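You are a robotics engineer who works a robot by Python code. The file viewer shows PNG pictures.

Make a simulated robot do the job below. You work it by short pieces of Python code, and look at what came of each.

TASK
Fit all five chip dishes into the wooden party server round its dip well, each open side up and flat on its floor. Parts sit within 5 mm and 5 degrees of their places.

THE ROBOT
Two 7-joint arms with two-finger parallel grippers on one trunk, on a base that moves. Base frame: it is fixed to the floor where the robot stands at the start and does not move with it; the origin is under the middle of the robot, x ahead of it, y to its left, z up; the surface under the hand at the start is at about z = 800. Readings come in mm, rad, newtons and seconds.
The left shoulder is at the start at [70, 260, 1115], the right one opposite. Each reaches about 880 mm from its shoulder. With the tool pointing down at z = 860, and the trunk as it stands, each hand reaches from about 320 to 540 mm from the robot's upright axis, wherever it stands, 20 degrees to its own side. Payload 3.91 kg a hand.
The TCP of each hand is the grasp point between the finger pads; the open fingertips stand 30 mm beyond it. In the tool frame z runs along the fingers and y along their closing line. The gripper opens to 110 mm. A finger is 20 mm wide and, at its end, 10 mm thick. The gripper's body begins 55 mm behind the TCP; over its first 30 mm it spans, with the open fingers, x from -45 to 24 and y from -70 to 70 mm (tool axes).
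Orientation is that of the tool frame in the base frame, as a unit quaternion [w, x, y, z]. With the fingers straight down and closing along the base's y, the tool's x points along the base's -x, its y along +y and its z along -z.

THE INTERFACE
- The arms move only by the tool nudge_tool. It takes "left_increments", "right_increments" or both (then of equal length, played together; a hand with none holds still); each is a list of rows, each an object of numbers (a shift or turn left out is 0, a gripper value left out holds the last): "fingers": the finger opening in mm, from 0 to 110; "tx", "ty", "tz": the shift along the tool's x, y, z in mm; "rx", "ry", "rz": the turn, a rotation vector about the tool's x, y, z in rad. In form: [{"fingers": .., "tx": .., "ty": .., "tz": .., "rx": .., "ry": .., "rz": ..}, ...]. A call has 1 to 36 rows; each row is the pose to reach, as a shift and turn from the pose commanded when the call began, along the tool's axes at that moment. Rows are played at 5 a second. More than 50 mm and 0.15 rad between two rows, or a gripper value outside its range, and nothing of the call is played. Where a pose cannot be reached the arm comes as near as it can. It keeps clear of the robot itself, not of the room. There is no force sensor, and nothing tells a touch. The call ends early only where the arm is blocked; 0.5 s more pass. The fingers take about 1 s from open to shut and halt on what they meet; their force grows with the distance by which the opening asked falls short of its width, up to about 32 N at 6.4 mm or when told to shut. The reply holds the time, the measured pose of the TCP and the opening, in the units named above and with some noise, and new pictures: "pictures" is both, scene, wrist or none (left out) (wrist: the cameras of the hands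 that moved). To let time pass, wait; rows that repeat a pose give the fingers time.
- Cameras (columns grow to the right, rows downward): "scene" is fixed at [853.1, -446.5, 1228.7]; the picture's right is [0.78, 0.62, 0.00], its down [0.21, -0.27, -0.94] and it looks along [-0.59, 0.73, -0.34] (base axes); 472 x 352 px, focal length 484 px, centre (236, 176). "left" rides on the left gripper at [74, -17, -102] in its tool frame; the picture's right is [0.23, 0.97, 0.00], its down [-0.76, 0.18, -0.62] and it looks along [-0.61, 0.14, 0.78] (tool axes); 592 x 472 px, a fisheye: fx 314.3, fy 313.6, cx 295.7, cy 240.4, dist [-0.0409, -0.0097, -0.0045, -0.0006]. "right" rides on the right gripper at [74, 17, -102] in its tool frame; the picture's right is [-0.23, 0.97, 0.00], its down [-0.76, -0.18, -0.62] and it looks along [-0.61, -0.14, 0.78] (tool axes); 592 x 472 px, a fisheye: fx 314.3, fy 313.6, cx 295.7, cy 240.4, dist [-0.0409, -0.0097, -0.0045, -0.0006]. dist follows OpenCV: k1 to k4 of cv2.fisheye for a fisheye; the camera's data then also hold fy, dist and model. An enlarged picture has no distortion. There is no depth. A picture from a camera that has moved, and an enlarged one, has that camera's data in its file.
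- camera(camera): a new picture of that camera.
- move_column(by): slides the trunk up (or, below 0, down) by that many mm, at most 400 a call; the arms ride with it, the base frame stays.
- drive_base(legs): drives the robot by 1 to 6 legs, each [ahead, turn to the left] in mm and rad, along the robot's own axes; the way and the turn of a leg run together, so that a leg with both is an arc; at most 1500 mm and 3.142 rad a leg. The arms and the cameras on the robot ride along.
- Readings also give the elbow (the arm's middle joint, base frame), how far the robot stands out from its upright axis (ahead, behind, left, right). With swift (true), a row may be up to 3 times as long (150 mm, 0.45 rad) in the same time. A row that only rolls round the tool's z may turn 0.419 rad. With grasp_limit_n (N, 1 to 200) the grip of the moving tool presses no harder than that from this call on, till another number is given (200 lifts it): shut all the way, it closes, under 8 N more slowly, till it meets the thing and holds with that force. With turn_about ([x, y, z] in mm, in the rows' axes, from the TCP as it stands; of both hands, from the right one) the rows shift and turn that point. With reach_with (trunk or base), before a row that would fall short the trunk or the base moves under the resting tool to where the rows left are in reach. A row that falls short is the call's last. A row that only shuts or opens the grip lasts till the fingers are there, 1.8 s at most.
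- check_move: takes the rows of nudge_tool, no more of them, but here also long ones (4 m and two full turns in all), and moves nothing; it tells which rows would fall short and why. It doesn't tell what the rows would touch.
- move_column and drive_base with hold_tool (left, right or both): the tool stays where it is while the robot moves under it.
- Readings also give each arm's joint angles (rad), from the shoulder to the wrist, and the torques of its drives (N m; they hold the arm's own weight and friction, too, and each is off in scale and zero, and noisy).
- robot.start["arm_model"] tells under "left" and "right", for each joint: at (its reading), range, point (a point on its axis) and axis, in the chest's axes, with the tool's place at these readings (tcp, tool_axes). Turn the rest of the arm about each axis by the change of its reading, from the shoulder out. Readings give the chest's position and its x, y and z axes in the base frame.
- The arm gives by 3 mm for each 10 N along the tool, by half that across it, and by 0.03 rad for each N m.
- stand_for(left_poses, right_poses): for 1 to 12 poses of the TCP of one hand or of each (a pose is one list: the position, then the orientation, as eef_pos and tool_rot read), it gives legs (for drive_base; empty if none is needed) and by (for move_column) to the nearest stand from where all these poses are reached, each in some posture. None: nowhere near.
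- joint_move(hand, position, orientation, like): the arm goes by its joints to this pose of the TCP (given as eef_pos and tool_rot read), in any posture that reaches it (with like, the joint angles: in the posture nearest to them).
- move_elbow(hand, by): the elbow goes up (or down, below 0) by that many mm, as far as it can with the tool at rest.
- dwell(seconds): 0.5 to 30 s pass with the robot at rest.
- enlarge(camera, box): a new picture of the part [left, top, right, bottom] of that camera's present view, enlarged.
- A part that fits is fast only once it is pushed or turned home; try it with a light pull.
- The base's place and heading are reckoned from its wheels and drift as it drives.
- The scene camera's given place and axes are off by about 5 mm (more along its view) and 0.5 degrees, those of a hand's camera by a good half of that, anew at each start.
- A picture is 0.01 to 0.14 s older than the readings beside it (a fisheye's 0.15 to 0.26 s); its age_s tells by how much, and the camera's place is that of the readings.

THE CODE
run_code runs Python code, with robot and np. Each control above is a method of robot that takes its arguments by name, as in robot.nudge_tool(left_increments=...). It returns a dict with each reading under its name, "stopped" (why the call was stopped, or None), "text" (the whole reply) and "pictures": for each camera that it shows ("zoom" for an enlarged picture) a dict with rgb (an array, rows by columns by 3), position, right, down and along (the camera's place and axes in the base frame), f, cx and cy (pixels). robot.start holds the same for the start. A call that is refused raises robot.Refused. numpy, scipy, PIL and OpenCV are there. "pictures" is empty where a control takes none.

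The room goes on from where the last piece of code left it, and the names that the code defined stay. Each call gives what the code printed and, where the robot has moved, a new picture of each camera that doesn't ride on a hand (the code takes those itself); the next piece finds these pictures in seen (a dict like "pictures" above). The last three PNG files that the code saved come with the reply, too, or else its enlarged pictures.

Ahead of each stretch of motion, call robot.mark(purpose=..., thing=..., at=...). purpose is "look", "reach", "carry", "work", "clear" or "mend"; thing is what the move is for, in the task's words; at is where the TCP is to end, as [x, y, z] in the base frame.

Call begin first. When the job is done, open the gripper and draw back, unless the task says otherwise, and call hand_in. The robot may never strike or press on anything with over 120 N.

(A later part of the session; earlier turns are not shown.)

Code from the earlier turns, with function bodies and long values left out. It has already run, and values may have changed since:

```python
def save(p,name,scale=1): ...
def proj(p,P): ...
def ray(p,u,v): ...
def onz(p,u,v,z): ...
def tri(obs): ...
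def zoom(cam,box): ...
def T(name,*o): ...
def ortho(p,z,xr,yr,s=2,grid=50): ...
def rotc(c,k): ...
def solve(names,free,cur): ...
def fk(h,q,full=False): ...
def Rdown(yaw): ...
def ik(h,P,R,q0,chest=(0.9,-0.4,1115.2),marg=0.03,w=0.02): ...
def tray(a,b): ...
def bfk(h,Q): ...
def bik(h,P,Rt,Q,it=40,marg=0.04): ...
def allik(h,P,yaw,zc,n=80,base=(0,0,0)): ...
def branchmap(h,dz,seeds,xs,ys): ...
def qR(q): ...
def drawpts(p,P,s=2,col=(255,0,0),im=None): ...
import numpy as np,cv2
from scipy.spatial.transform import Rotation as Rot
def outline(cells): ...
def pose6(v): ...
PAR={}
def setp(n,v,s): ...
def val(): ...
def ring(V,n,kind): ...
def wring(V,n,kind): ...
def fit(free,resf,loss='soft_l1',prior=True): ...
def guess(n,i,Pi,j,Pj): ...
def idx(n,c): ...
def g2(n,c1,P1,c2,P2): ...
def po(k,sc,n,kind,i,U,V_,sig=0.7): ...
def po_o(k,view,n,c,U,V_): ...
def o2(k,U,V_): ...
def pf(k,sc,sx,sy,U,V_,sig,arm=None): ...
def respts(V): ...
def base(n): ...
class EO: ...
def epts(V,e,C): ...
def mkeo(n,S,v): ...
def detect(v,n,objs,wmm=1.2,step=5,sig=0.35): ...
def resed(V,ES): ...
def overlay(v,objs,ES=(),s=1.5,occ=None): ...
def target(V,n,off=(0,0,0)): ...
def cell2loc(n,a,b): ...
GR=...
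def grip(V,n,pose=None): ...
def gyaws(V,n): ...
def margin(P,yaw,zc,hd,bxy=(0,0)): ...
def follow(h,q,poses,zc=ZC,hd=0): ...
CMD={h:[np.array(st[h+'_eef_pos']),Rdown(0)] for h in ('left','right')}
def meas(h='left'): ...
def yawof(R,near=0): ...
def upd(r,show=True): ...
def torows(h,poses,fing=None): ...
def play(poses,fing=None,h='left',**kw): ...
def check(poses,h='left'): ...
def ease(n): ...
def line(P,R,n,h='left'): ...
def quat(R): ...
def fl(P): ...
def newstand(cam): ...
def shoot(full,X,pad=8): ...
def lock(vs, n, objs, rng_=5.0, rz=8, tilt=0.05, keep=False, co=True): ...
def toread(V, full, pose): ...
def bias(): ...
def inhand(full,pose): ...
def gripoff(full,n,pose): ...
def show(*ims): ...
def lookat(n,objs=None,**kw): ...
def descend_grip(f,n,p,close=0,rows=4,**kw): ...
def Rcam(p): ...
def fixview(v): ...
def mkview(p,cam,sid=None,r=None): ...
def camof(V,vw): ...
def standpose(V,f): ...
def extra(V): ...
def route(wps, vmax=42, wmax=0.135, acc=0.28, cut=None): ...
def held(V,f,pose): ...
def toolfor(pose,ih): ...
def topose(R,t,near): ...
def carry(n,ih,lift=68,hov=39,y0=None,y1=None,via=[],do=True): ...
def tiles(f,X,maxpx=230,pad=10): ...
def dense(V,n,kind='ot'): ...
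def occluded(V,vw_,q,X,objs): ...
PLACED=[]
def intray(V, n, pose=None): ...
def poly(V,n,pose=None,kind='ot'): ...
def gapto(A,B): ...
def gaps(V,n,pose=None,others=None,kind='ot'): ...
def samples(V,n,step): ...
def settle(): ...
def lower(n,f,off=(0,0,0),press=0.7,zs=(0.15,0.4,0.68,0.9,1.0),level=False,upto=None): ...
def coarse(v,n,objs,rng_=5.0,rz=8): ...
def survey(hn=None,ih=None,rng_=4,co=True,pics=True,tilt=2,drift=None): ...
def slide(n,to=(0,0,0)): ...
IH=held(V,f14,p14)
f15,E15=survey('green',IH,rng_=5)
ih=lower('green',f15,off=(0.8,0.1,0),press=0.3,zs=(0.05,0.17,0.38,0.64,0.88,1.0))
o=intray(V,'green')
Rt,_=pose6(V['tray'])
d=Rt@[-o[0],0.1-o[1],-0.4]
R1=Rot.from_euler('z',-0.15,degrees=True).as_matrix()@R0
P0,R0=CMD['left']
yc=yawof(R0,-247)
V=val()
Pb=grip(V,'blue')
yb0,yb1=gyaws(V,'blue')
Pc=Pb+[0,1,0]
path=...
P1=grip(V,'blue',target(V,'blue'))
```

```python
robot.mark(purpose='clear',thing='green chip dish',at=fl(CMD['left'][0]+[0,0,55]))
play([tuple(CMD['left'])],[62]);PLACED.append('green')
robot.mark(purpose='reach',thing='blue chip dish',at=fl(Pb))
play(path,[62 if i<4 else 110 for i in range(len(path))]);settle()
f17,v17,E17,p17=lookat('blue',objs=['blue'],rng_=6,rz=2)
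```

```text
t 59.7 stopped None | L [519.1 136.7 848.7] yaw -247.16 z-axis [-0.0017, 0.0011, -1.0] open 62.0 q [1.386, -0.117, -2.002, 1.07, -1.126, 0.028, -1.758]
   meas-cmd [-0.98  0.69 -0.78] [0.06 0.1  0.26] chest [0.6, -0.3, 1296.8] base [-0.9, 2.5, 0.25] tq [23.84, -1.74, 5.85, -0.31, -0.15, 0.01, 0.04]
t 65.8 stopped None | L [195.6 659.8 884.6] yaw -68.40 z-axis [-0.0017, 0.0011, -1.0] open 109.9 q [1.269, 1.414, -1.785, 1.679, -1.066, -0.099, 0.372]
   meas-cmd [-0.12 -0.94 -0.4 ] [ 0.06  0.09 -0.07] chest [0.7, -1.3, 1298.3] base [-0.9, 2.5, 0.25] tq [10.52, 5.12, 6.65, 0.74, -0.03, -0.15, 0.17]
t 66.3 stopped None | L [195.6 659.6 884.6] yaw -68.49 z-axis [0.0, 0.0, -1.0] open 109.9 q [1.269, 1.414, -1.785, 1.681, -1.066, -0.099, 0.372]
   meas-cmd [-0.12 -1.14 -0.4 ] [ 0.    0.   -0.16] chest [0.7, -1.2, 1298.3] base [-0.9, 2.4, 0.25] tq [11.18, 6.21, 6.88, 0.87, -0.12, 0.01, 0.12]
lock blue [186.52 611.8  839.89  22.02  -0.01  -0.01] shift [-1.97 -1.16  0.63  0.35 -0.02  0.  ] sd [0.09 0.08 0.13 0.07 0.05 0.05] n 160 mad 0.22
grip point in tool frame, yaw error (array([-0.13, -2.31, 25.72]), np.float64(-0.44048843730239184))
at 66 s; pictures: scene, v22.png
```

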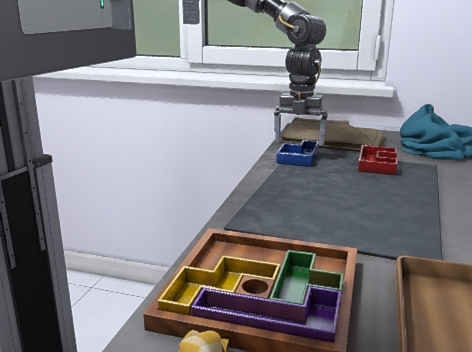

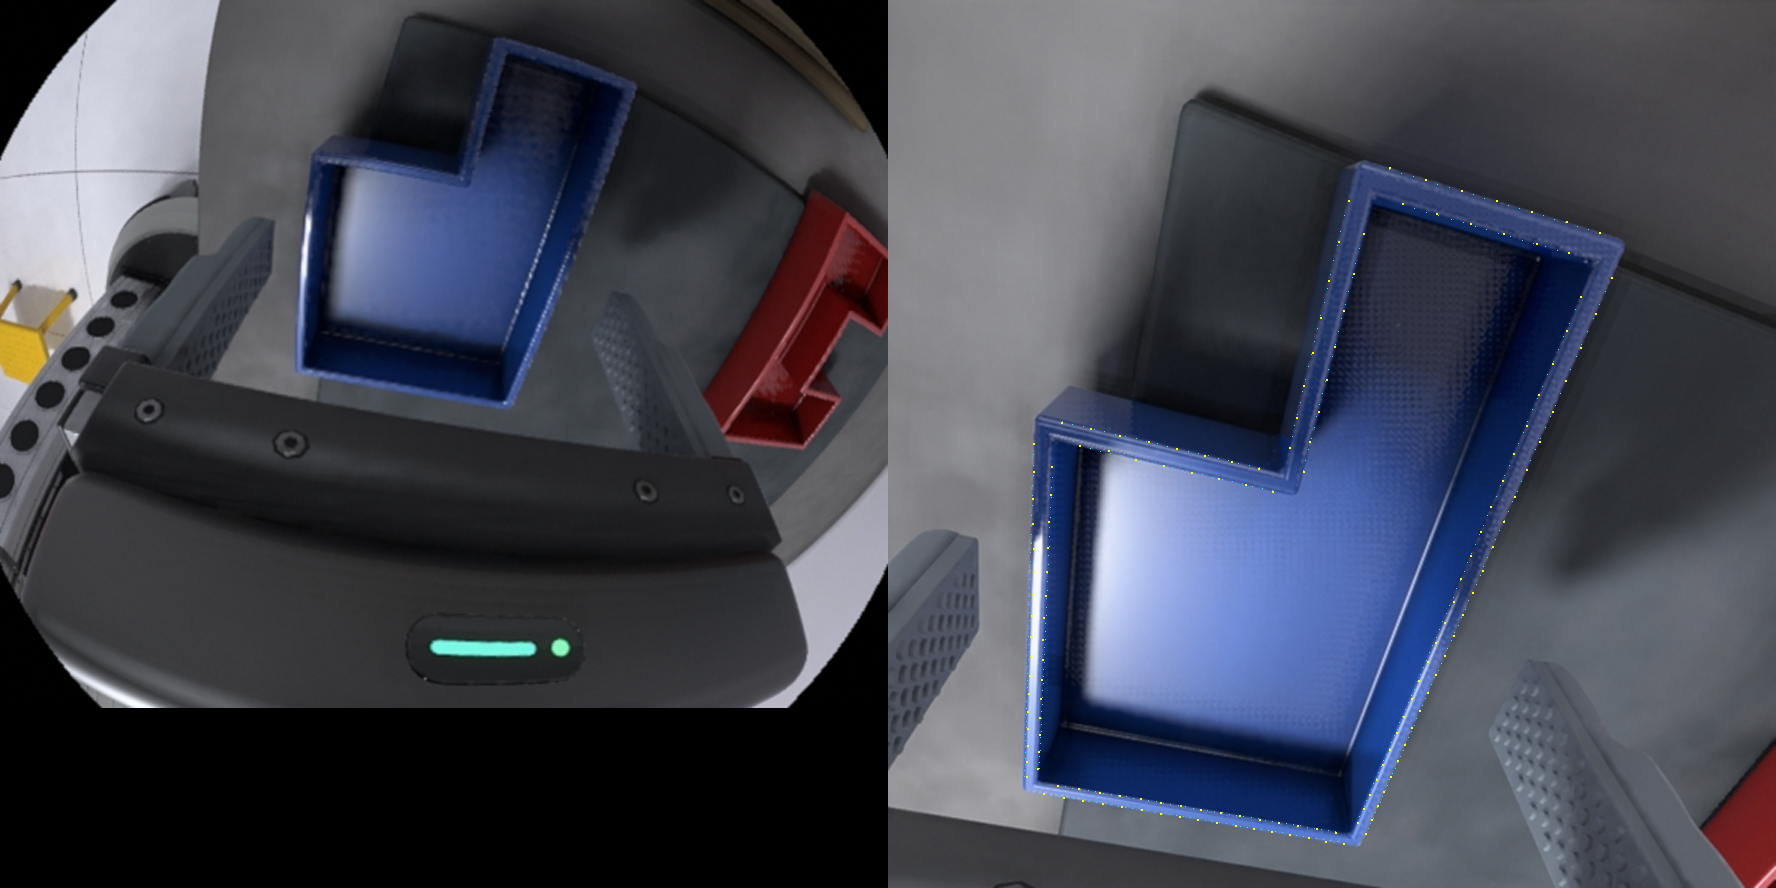

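```python
descend_grip(f17,'blue',p17,rows=3);settle()
f18,v18,E18,p18=lookat('blue',objs=['blue'],tilt=1,rng_=2,rz=2)
V=val();IH=held(V,f18,p18);print(IH[1])
P1,R1=toolfor(target(V,'blue'),IH);P0,R0=CMD['left'];y0=yawof(R0,-68);y1=yawof(R1,-248);P1=P1+[1,1.5,0]
path=route([np.r_[P0,y0],np.r_[P0+[0,0,66],y0],np.r_[370,420,926,(y0+y1)/2],np.r_[P1+[0,0,64],y1],np.r_[P1+[0,0,39],y1]],cut=[(28,45),(150,150),(60,22)]);check(path);print(len(path),P1)
```

```text
t 67.3 stopped None | L [194.  658.3 858.4] yaw -68.08 z-axis [-0.0039, -0.0022, -1.0] open 109.9 q [1.21, 1.388, -1.805, 1.646, -0.988, -0.106, 0.37]
   meas-cmd [ 0.41 -1.46 -0.89] [-0.13  0.22 -0.19] chest [0.6, -1.2, 1298.4] base [-0.9, 2.5, 0.25] tq [10.05, 6.66, 6.35, 0.45, 0.01, 0.11, 0.08]
t 68.8 stopped None | L [193.8 658.  858.1] yaw -68.08 z-axis [-0.0039, -0.0022, -1.0] open 93.7 q [1.208, 1.386, -1.803, 1.646, -0.988, -0.106, 0.372]
   meas-cmd [ 0.21 -1.76 -1.19] [-0.13  0.22 -0.19] chest [0.6, -1.2, 1298.3] base [-0.9, 2.4, 0.25] tq [10.76, 7.5, 6.51, 0.77, 0.12, 0.08, 0.07]
t 69.3 stopped None | L [193.8 657.8 858.1] yaw -68.08 z-axis [-0.0039, -0.0022, -1.0] open 93.7 q [1.208, 1.388, -1.803, 1.646, -0.988, -0.106, 0.372]
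   meas-cmd [ 0.21 -1.96 -1.19] [-0.13  0.22 -0.19] chest [0.6, -1.3, 1298.3] base [-0.9, 2.4, 0.25] tq [11.71, 6.65, 6.29, 0.3, -0.42, 0.06, 0.13]
lock blue [186.96 611.38 837.98  22.13   0.17  -0.1 ] shift [ 0.44 -0.42 -1.91  0.12  0.18 -0.09] sd [0.14 0.1  0.38 0.09 0.25 0.35] n 108 mad 0.20
grip point in tool frame, yaw error (array([0.32, 0.14, 0.96]), np.float64(-0.02061941887858154))
[-40.41 -23.76  20.21]
left hand would fall short: row 28 (row 28: joint 5, 7 at its end (1 is at the shoulder); short by 2.0 mm and 1.937 rad; another posture of the arm reaches the last pose; with reach_with the robot looks for a place from which the rows are in reach)
28 [403.83 102.83 861.25]
at 69 s; pictures: scene, v23.png
```

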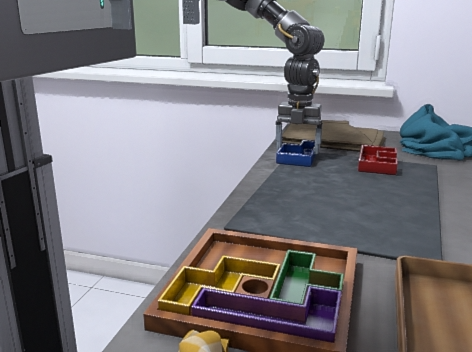

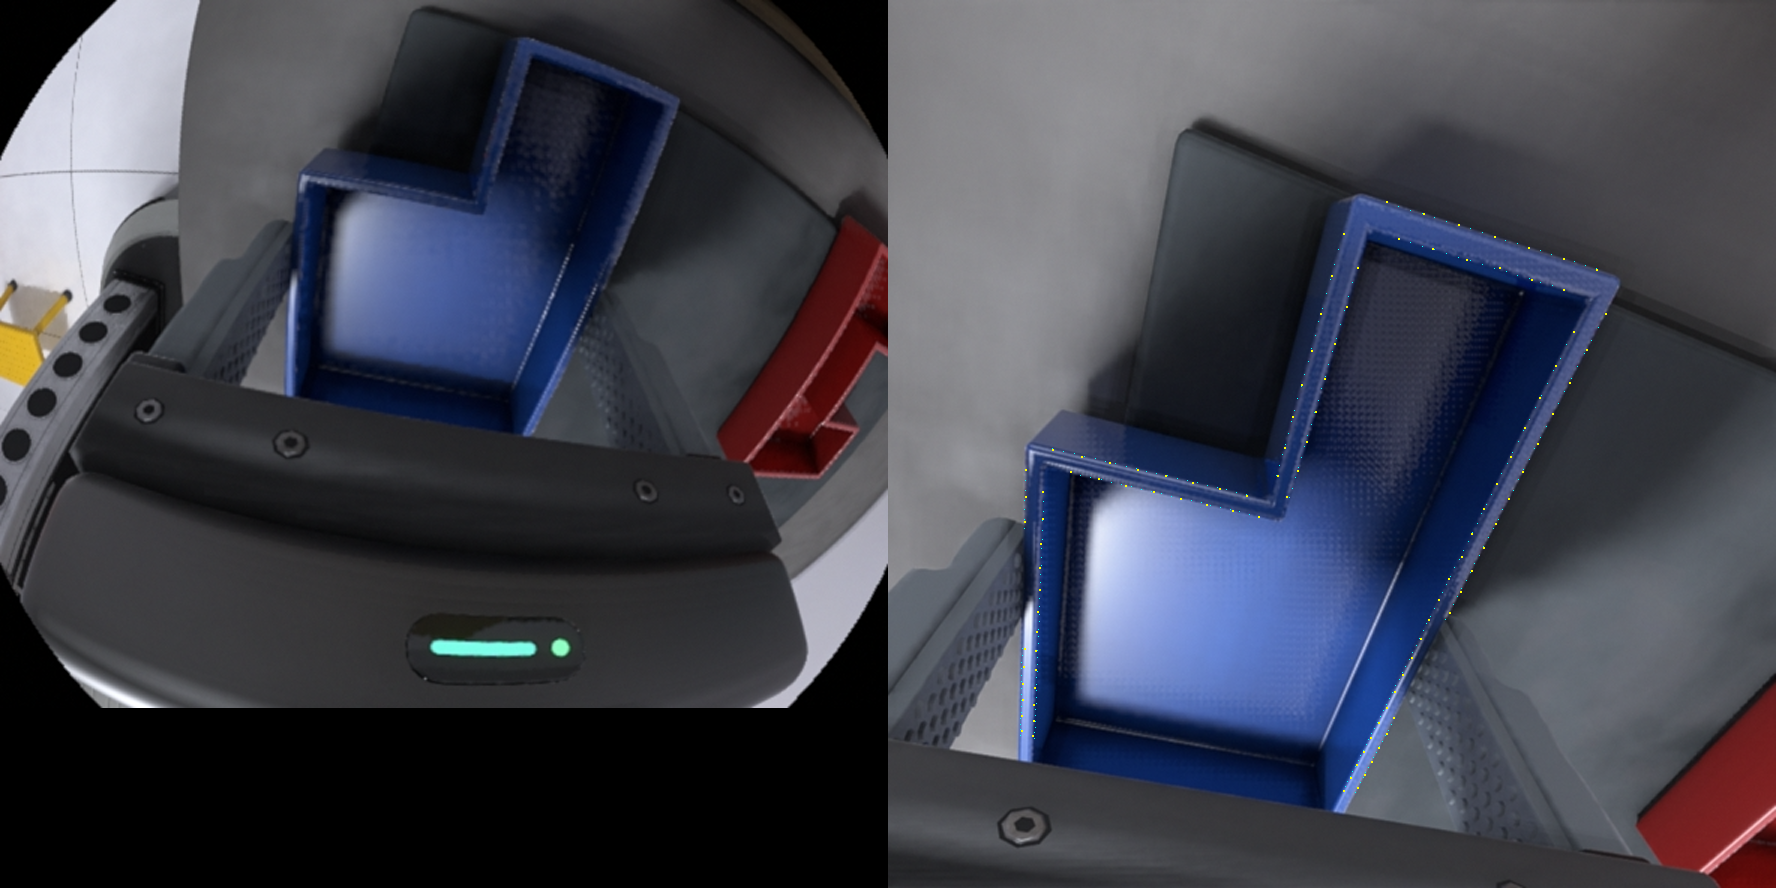

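```python
def torows(h,poses,fing=None):
    P0,R0=CMD[h];rows=[];wp=np.zeros(3)
    for i,(P,R) in enumerate(poses):
        t=R0.T@(P-P0);w=Rot.from_matrix(R0.T@R).as_rotvec();a=np.linalg.norm(w)
        if a>1e-6: w=min((w,w*(1-2*np.pi/a)),key=lambda x:np.linalg.norm(x-wp))
        wp=w;d=dict(tx=t[0],ty=t[1],tz=t[2],rx=w[0],ry=w[1],rz=w[2]);d={k:float(v) for k,v in d.items()}
        if fing is not None and fing[i] is not None:d['fingers']=float(fing[i])
        rows.append(d)
    return rows
print([round(r['rz'],3) for r in torows('left',path)][-4:])
txt=robot.check_move(left_increments=torows('left',path))['text'];print(txt)
if txt.startswith('every row'):
    robot.mark(purpose='carry',thing='blue chip dish',at=fl(P1))
    play(path);settle();DRIFT=np.zeros(6)
    f19,E19=survey('blue',IH,rng_=4)
    V=val();ih=held(V,f19,V['blue']);print(ih[1],IH[1],np.degrees(Rot.from_matrix(ih[0]@IH[0].T).as_rotvec()))
```

```text
[2.988, 3.077, 3.135, 3.142]
every row is in reach
t 75.4 stopped None | L [404.9 102.9 899.8] yaw -247.73 z-axis [0.0005, -0.0028, -1.0] open 93.7 q [1.508, -0.054, -1.998, 1.71, -1.155, -0.12, -1.25]
   meas-cmd [ 1.07  0.07 -0.45] [-0.16 -0.03  0.18] chest [0.9, -1.3, 1298.6] base [-0.9, 2.4, 0.25] tq [21.55, 0.09, 7.83, 1.21, 0.06, -0.07, 0.12]
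t 75.9 stopped None | L [404.8 102.8 899.8] yaw -247.73 z-axis [-0.0006, -0.0044, -1.0] open 93.7 q [1.508, -0.054, -1.997, 1.71, -1.155, -0.119, -1.25]
   meas-cmd [ 0.97 -0.03 -0.45] [-0.25  0.03  0.18] chest [1.0, -1.5, 1298.5] base [-0.9, 2.4, 0.25] tq [21.94, -0.35, 7.52, 0.83, -0.1, 0.02, 0.11]
coarse: tray in scene [-0.5  0.   0. ] in hand view [1.73 0.75 1.  ]
stand [-1.56 -0.7  -0.41 -0.06 -0.14 -0.3 ] tray [490.31  77.   827.33  22.1 ]
tray n/mad [('left', 65, 0.29), ('scene', 317, 0.32)] 
yellow n/mad [('left', 138, 0.35), ('scene', 234, 0.26)] ('off', array([-0.76,  0.46, -0.6 , -0.12,  0.02, -0.12]), {'wall': 0.91, 'well': 2.19, 'purple': 2.09, 'green': 3.32, 'blue': 0.41})
purple n/mad [('scene', 174, 0.15)] ('off', array([ 0.9 ,  0.42, -0.69,  0.18,  0.07,  0.11]), {'wall': 0.84, 'well': 1.55, 'yellow': 2.09, 'green': 1.12})
green n/mad [('left', 60, 0.22), ('scene', 171, 0.28)] ('off', array([ 0.91, -0.14, -0.59,  0.31,  0.34, -0.13]), {'wall': 0.88, 'well': 2.9, 'yellow': 3.32, 'purple': 1.12})
blue n/mad [('left', 281, 0.4), ('scene', 116, 0.27)] ('off', array([ 0.84,  0.24, 38.26, -0.16, -0.17,  0.31]), {'wall': 1.47, 'yellow': 0.41})
[-40.37 -24.19  19.81] [-40.41 -23.76  20.21] [-0.05 -0.45  0.1 ]
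at 76 s; pictures: scene, v24.png
```

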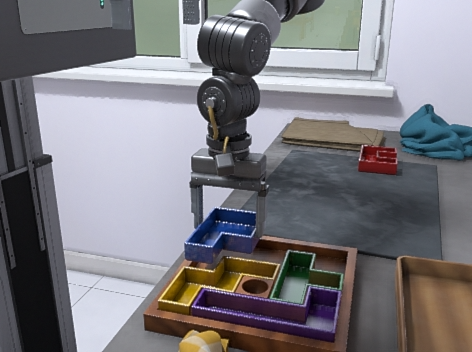

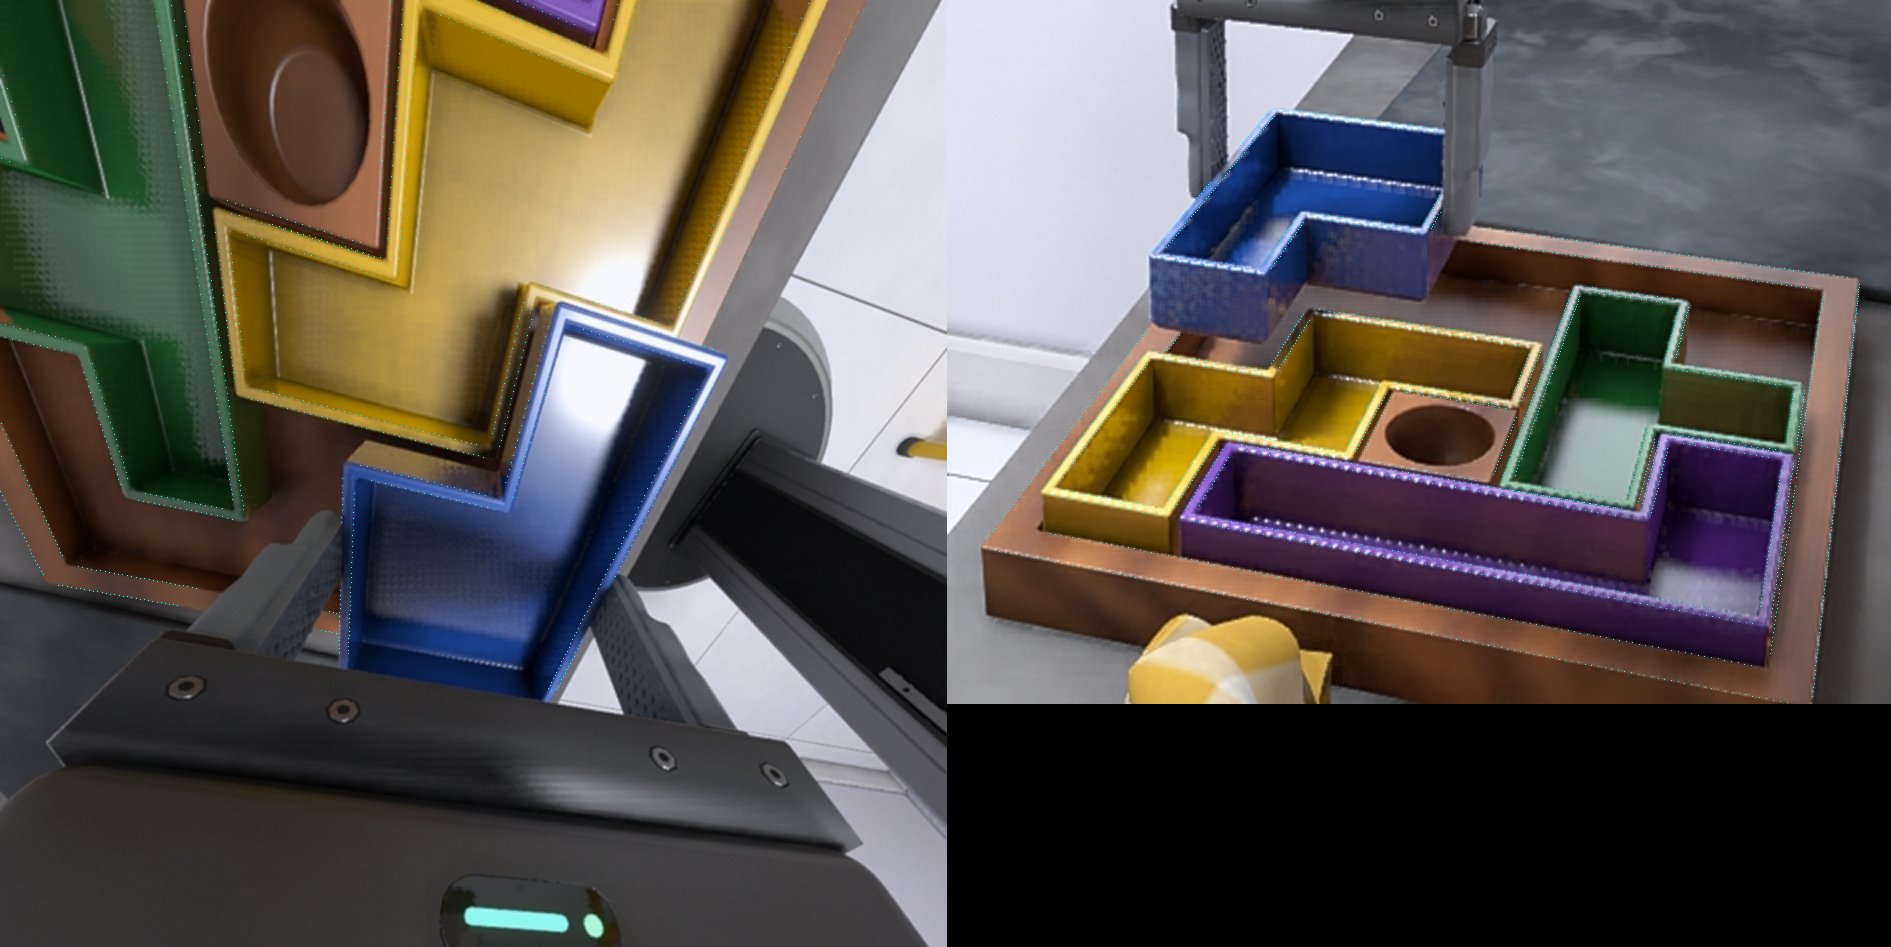

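```python
ih=lower('blue',f19,off=(-0.25,0.25,0),press=0.8,zs=(0.1,0.26,0.48,0.72,0.91,1.0))
DRIFT=val()[f19['sid']].copy()
f20,E20=survey('blue',ih,rng_=2)
```

```text
move [ -1.    -0.39 -39.06] [0.   0.   0.16]
t 77.4 stopped None | L [404.6 101.7 860.2] yaw -247.57 z-axis [0.0033, -0.0022, -1.0] open 93.7 q [1.433, -0.073, -2.046, 1.627, -1.112, -0.164, -1.306]
   meas-cmd [ 1.77 -0.73 -0.99] [-0.13 -0.19  0.17] chest [0.7, -1.5, 1298.6] base [-0.9, 2.4, 0.25] tq [20.88, -0.38, 7.34, 1.25, 0.16, -0.01, -0.01]
t 77.9 stopped None | L [404.6 101.8 860.2] yaw -247.67 z-axis [0.0017, -0.0011, -1.0] open 93.7 q [1.435, -0.072, -2.046, 1.628, -1.112, -0.164, -1.307]
   meas-cmd [ 1.77 -0.63 -0.99] [-0.06 -0.1   0.08] chest [0.7, -1.7, 1298.6] base [-0.9, 2.4, 0.25] tq [21.24, -1.45, 6.26, 0.64, -0.29, -0.06, 0.06]
coarse: tray in scene [0. 0. 0.] in hand view [ 0.14  0.69 -1.  ]
stand [-1.65 -1.3   0.52 -0.09 -0.04 -0.44] tray [490.35  77.02 827.31  22.13]
tray n/mad [('left', 35, 0.42), ('scene', 311, 0.3)] 
yellow n/mad [('left', 128, 0.23), ('scene', 208, 0.23)] ('off', array([-0.78,  0.32, -0.53, -0.17, -0.09, -0.17]), {'wall': 0.82, 'well': 2.01, 'purple': 2.0, 'green': 2.98, 'blue': -0.05})
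purple n/mad [('scene', 209, 0.16)] ('off', array([ 0.76,  0.33, -0.64,  0.15,  0.01,  0.08]), {'wall': 1.01, 'well': 1.61, 'yellow': 2.0, 'green': 0.85})
green n/mad [('left', 50, 0.32), ('scene', 132, 0.65)] ('off', array([ 0.59, -0.54, -0.2 ,  0.29,  0.17, -0.13]), {'wall': 1.2, 'well': 2.58, 'yellow': 2.98, 'purple': 0.85})
blue n/mad [('left', 282, 0.19), ('scene', 140, 0.33)] ('off', array([-0.09, -1.38, -0.15, -0.36, -0.01, -0.36]), {'wall': 1.19, 'yellow': -0.05})
at 78 s; pictures: scene, v25.png
```

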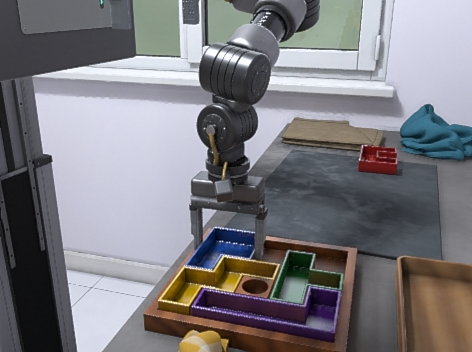

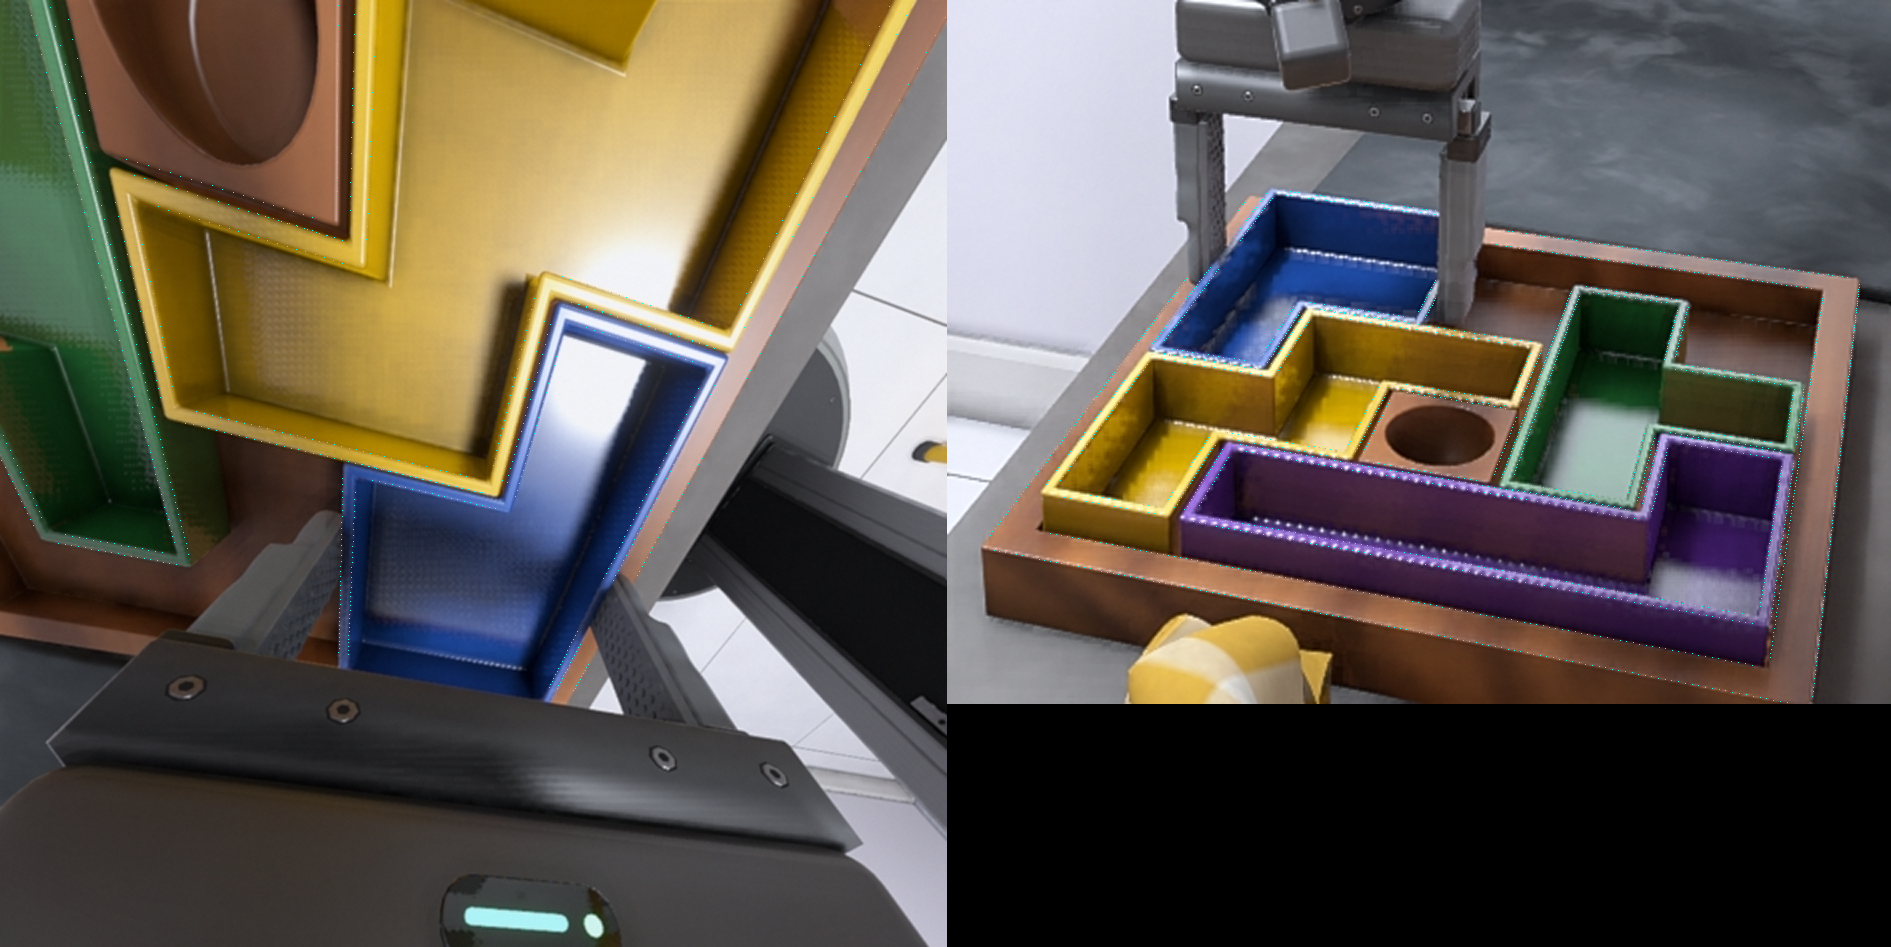

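```python
V=val();o=intray(V,'blue');Rt,_=pose6(V['tray']);d=Rt@[-0.5-o[0],-0.1-o[1],-0.4]
P0,R0=CMD['left'];R1=Rot.from_euler('z',0.25,degrees=True).as_matrix()@R0
GR['red']=((3,4.443),-180,-90,11)
Pr=grip(V,'red');yr0,yr1=gyaws(V,'red');print(Pr,yr0,yr1)
robot.mark(purpose='carry',thing='blue chip dish',at=fl(P0+d));PAR['blue'][0][:3]+=d
play([(P0+d,R1)])
P0,R0=CMD['left'];yc=yawof(R0,-247)
path=route([np.r_[P0,yc],np.r_[P0+[0,0,48],yc],np.r_[425,420,910,(yc+yr0)/2],np.r_[Pr[:2],906,yr0],np.r_[Pr[:2],885,yr0]],cut=[(20,35),(150,120),(60,18)]);print(len(path))
txt=robot.check_move(left_increments=torows('left',path))['text'];print(txt)
P1=grip(V,'red',target(V,'red'))
check(path[2::4]+[(Pr,Rdown(yr0))]+[(np.r_[(1-s)*Pr[:2]+s*P1[:2],925],Rdown(yr0+(yr1-yr0)*s)) for s in np.linspace(0,1,9)]+[(P1,Rdown(yr1))])
if txt.startswith('every row'):
    robot.mark(purpose='clear',thing='blue chip dish',at=fl(CMD['left'][0]+[0,0,48]))
    play([tuple(CMD['left'])],[108]);PLACED.append('blue')
    robot.mark(purpose='reach',thing='red chip dish',at=fl(Pr))
    play(path,[108 if i<5 else 28 for i in range(len(path))]);settle()
    f21,v21,E21,p21=lookat('red',objs=['red'],rng_=6,rz=2)
```

```text
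[350.98 728.97 858.24] -68.2330200923729 -157.86586465323
t 78.7 stopped None | L [403.3 102.2 861.4] yaw -247.67 z-axis [0.0017, -0.0011, -1.0] open 93.7 q [1.435, -0.068, -2.046, 1.634, -1.112, -0.166, -1.306]
   meas-cmd [ 1.33 -1.26  0.61] [-0.06 -0.1  -0.17] chest [0.7, -1.7, 1298.6] base [-0.9, 2.5, 0.25] tq [20.33, 0.48, 6.37, 1.48, -0.19, 0.16, 0.1]
28
every row is in reach
every row is in reach
t 79.2 stopped None | L [403.3 101.  859.8] yaw -247.41 z-axis [0.0033, -0.0022, -1.0] open 107.8 q [1.433, -0.068, -2.044, 1.635, -1.114, -0.169, -1.297]
   meas-cmd [ 1.33 -2.46 -0.99] [-0.13 -0.19  0.08] chest [0.7, -1.5, 1298.5] base [-0.9, 2.5, 0.25] tq [20.55, -0.58, 6.91, 0.74, -0.02, 0.01, 0.04]
t 85.2 stopped None | L [351.4 728.5 884.3] yaw -68.40 z-axis [-0.0034, -0.005, -1.0] open 28.0 q [1.393, 0.941, -1.902, 0.866, -1.134, 0.222, 0.117]
   meas-cmd [ 0.42 -0.47 -0.7 ] [-0.28  0.19 -0.16] chest [-0.9, 0.5, 1294.5] base [-0.9, 2.4, 0.25] tq [19.32, 3.57, 4.92, -1.0, -0.01, -0.08, 0.12]
t 85.7 stopped None | L [351.3 728.3 884.4] yaw -68.49 z-axis [-0.005, -0.0038, -1.0] open 28.0 q [1.393, 0.942, -1.902, 0.869, -1.134, 0.218, 0.119]
   meas-cmd [ 0.32 -0.67 -0.6 ] [-0.22  0.29 -0.26] chest [-1.0, 0.4, 1294.5] base [-0.9, 2.4, 0.25] tq [19.96, 3.57, 5.0, -1.07, -0.13, -0.16, 0.09]
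lock red [386.82 693.34 838.25  21.81  -0.03   0.01] shift [-1.71  1.06 -0.99  0.05 -0.03  0.02] sd [0.09 0.06 0.14 0.07 0.05 0.05] n 156 mad 0.27
grip point in tool frame, yaw error (array([ 2.44, -1.2 , 27.17]), np.float64(-0.30609352164461257))
at 86 s; pictures: scene, v26.png
```

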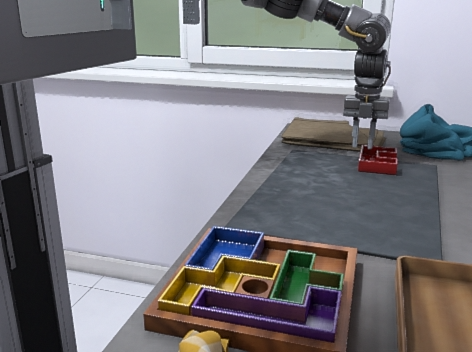

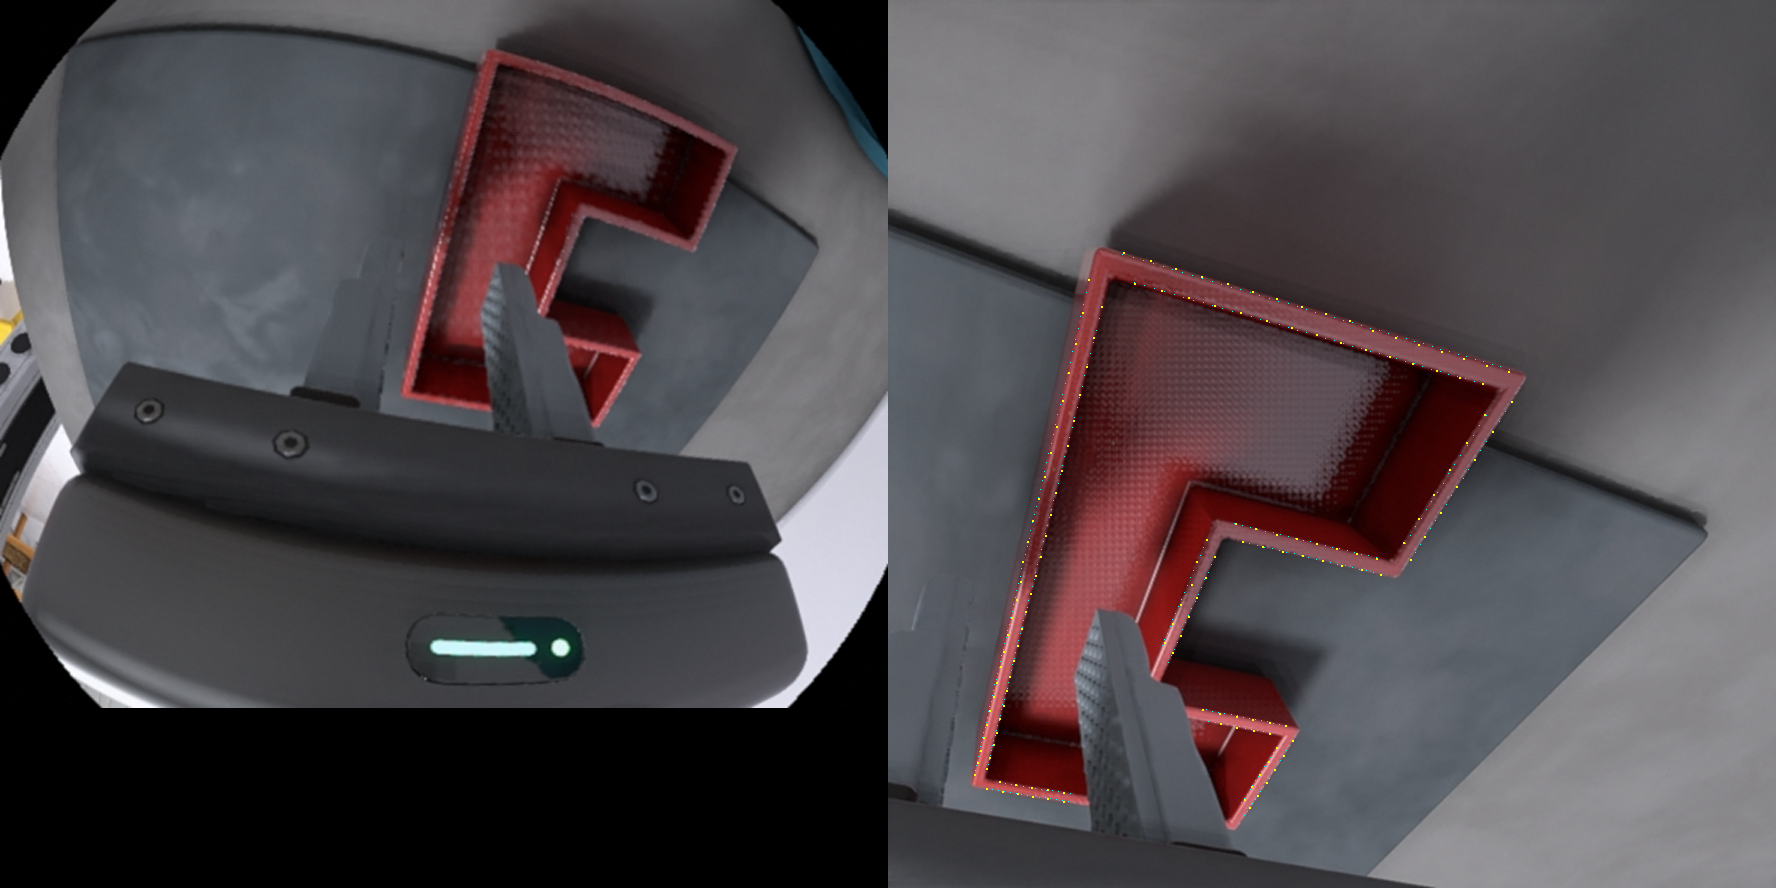

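```python
GR['red']=((3,4.443),-180,-90,12)
descend_grip(f21,'red',p21,rows=3)
P0,R0=CMD['left'];V=val()
robot.mark(purpose='carry',thing='red chip dish',at=fl(grip(V,'red',target(V,'red'))))
play(line(P0+[0,0,35],R0,3));settle()
PAR['red'][0]=p21+[0,0,35,0,0,0]
f22,v22,E22,p22=lookat('red',objs=['red'],tilt=5,rng_=3,rz=4)
V=val();IH=held(V,f22,p22);print(IH[1],p22)
```

```text
t 86.7 stopped None | L [349.4 729.6 856.6] yaw -67.98 z-axis [-0.0039, -0.0022, -1.0] open 28.0 q [1.321, 0.902, -1.906, 0.784, -1.077, 0.251, 0.105]
   meas-cmd [ 0.48 -1.08 -0.23] [-0.13  0.22 -0.06] chest [-1.0, 0.3, 1294.5] base [-0.9, 2.4, 0.25] tq [19.28, 4.93, 4.36, -1.69, -0.03, -0.05, 0.04]
t 87.5 stopped None | L [347.6 729.7 855.8] yaw -67.98 z-axis [-0.0011, -0.0017, -1.0] open 3.6 q [1.321, 0.906, -1.902, 0.792, -1.075, 0.248, 0.108]
   meas-cmd [-1.32 -0.98 -1.03] [-0.1   0.06 -0.06] chest [-1.0, 0.3, 1294.5] base [-0.9, 2.4, 0.25] tq [19.87, 4.46, 4.6, -1.05, -0.13, -0.08, 0.09]
t 88.7 stopped None | L [348.1 730.3 891.8] yaw -67.98 z-axis [-0.0017, 0.0011, -1.0] open 3.5 q [1.401, 0.958, -1.885, 0.883, -1.152, 0.202, 0.117]
   meas-cmd [-0.82 -0.38 -0.03] [ 0.06  0.1  -0.06] chest [-0.6, 0.8, 1294.5] base [-0.9, 2.4, 0.25] tq [19.73, 3.08, 5.65, -1.29, 0.01, -0.07, 0.13]
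t 89.2 stopped None | L [347.9 730.1 891.5] yaw -67.98 z-axis [-0.0017, 0.0011, -1.0] open 3.5 q [1.401, 0.96, -1.885, 0.885, -1.152, 0.202, 0.119]
   meas-cmd [-1.02 -0.58 -0.33] [ 0.06  0.1  -0.06] chest [-0.7, 0.8, 1294.5] base [-0.9, 2.4, 0.25] tq [20.35, 3.07, 5.5, -1.63, -0.11, -0.06, 0.06]
lock red [385.55 693.6  874.88  21.78  -0.19   0.31] shift [-1.27  0.26  1.63 -0.03 -0.16  0.3 ] sd [0.17 0.06 0.34 0.11 0.21 0.32] n 119 mad 0.24
grip point in tool frame, yaw error (array([ 0.19,  0.26, -1.33]), np.float64(0.2674509069506428))
[-47.98  21.21  16.55] [385.55 693.6  874.88  21.78  -0.19   0.31]
at 89 s; pictures: scene, v27.png
```

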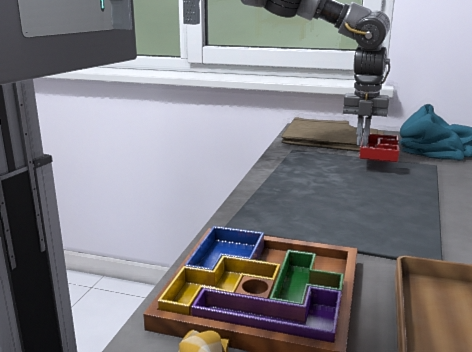

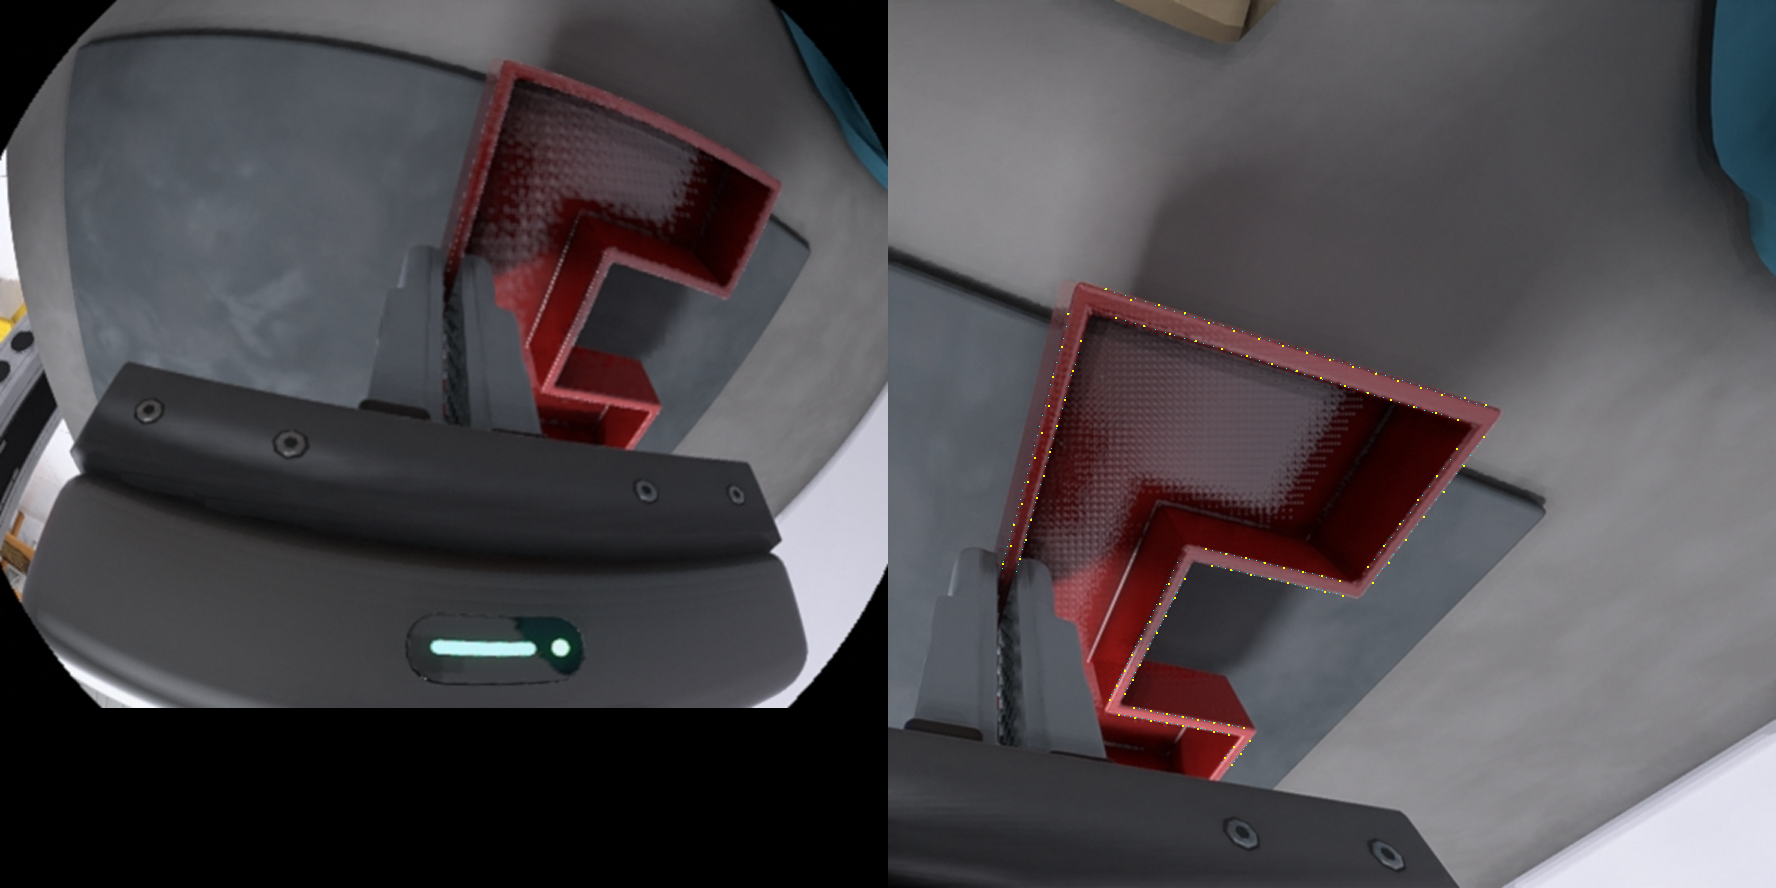

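```python
P1,R1=toolfor(target(V,'red'),IH);P0,R0=CMD['left'];y0=yawof(R0,-68);y1=yawof(R1,-158);P1=P1+[0.5,1.5,0]
path=route([np.r_[P0,y0],np.r_[P0[:2]*.8+P1[:2]*.2,924,y0*.8+y1*.2],np.r_[P1+[0,0,64],y1],np.r_[P1+[0,0,39],y1]],cut=[(100,80),(60,22)]);print(len(path),P1)
txt=robot.check_move(left_increments=torows('left',path))['text'];print(txt)
if txt.startswith('every row'):
    robot.mark(purpose='carry',thing='red chip dish',at=fl(P1))
    play(path);settle();DRIFT=np.zeros(6)
    f23,E23=survey('red',IH,rng_=4)
    V=val();ih=held(V,f23,V['red']);print(ih[1],IH[1],np.degrees(Rot.from_matrix(ih[0]@IH[0].T).as_rotvec()))
```

```text
17 [490.86 205.39 857.96]
every row is in reach
t 93.0 stopped None | L [492.4 203.9 895.4] yaw -157.51 z-axis [0.0004, -0.002, -1.0] open 3.5 q [1.445, 0.134, -1.878, 1.41, -1.229, -0.072, -0.145]
   meas-cmd [ 1.54 -1.49 -1.56] [-0.11 -0.02  0.08] chest [0.6, -0.0, 1300.2] base [-0.9, 2.4, 0.25] tq [24.47, 0.27, 7.88, 0.61, 0.06, -0.15, 0.17]
t 93.5 stopped None | L [492.7 203.9 895.2] yaw -157.63 z-axis [0.0, 0.0, -1.0] open 3.5 q [1.445, 0.131, -1.878, 1.405, -1.23, -0.07, -0.147]
   meas-cmd [ 1.84 -1.49 -1.76] [ 0.    0.   -0.03] chest [0.5, -0.1, 1300.2] base [-0.9, 2.4, 0.25] tq [25.49, -0.5, 7.83, 0.55, -0.09, -0.04, 0.15]
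coarse: tray in scene [ 0.  -0.5  0. ] in hand view [ 1.97  0.94 -1.  ]
stand [-1.71 -0.89  0.29 -0.16 -0.14 -0.15] tray [490.08  77.23 827.07  22.05]
tray n/mad [('left', 126, 0.71), ('scene', 284, 0.37)] 
yellow n/mad [('left', 22, 0.13), ('scene', 235, 0.23)] ('off', array([-0.56,  0.18, -0.4 , -0.04, -0.04, -0.05]), {'wall': 1.25, 'well': 2.03, 'purple': 2.19, 'green': 3.07, 'blue': 1.19, 'red': 0.51})
purple n/mad [('left', 73, 0.26), ('scene', 182, 0.16)] ('off', array([ 1.13,  0.03, -0.37,  0.12,  0.05,  0.07]), {'wall': 0.66, 'well': 1.92, 'yellow': 2.19, 'green': 1.33})
green n/mad [('left', 75, 0.14), ('scene', 182, 0.27)] ('off', array([ 0.87, -0.32, -0.45,  0.45, -0.01, -0.13]), {'wall': 0.87, 'well': 2.92, 'yellow': 3.07, 'purple': 1.33, 'red': 0.75})
blue n/mad [('scene', 135, 0.28)] ('off', array([-0.56, -0.38,  0.11,  0.13, -0.02, -0.04]), {'wall': 1.16, 'yellow': 1.19, 'red': 2.96})
red n/mad [('left', 278, 0.37), ('scene', 147, 0.2)] ('off', array([ 0.53, -1.04, 37.64,  0.09,  0.27, -0.17]), {'wall': 1.31, 'yellow': 0.51, 'green': 0.75, 'blue': 2.96})
[-47.76  21.13  16.84] [-47.98  21.21  16.55] [ 0.14  0.36 -0.07]
at 93 s; pictures: scene, v28.png
```

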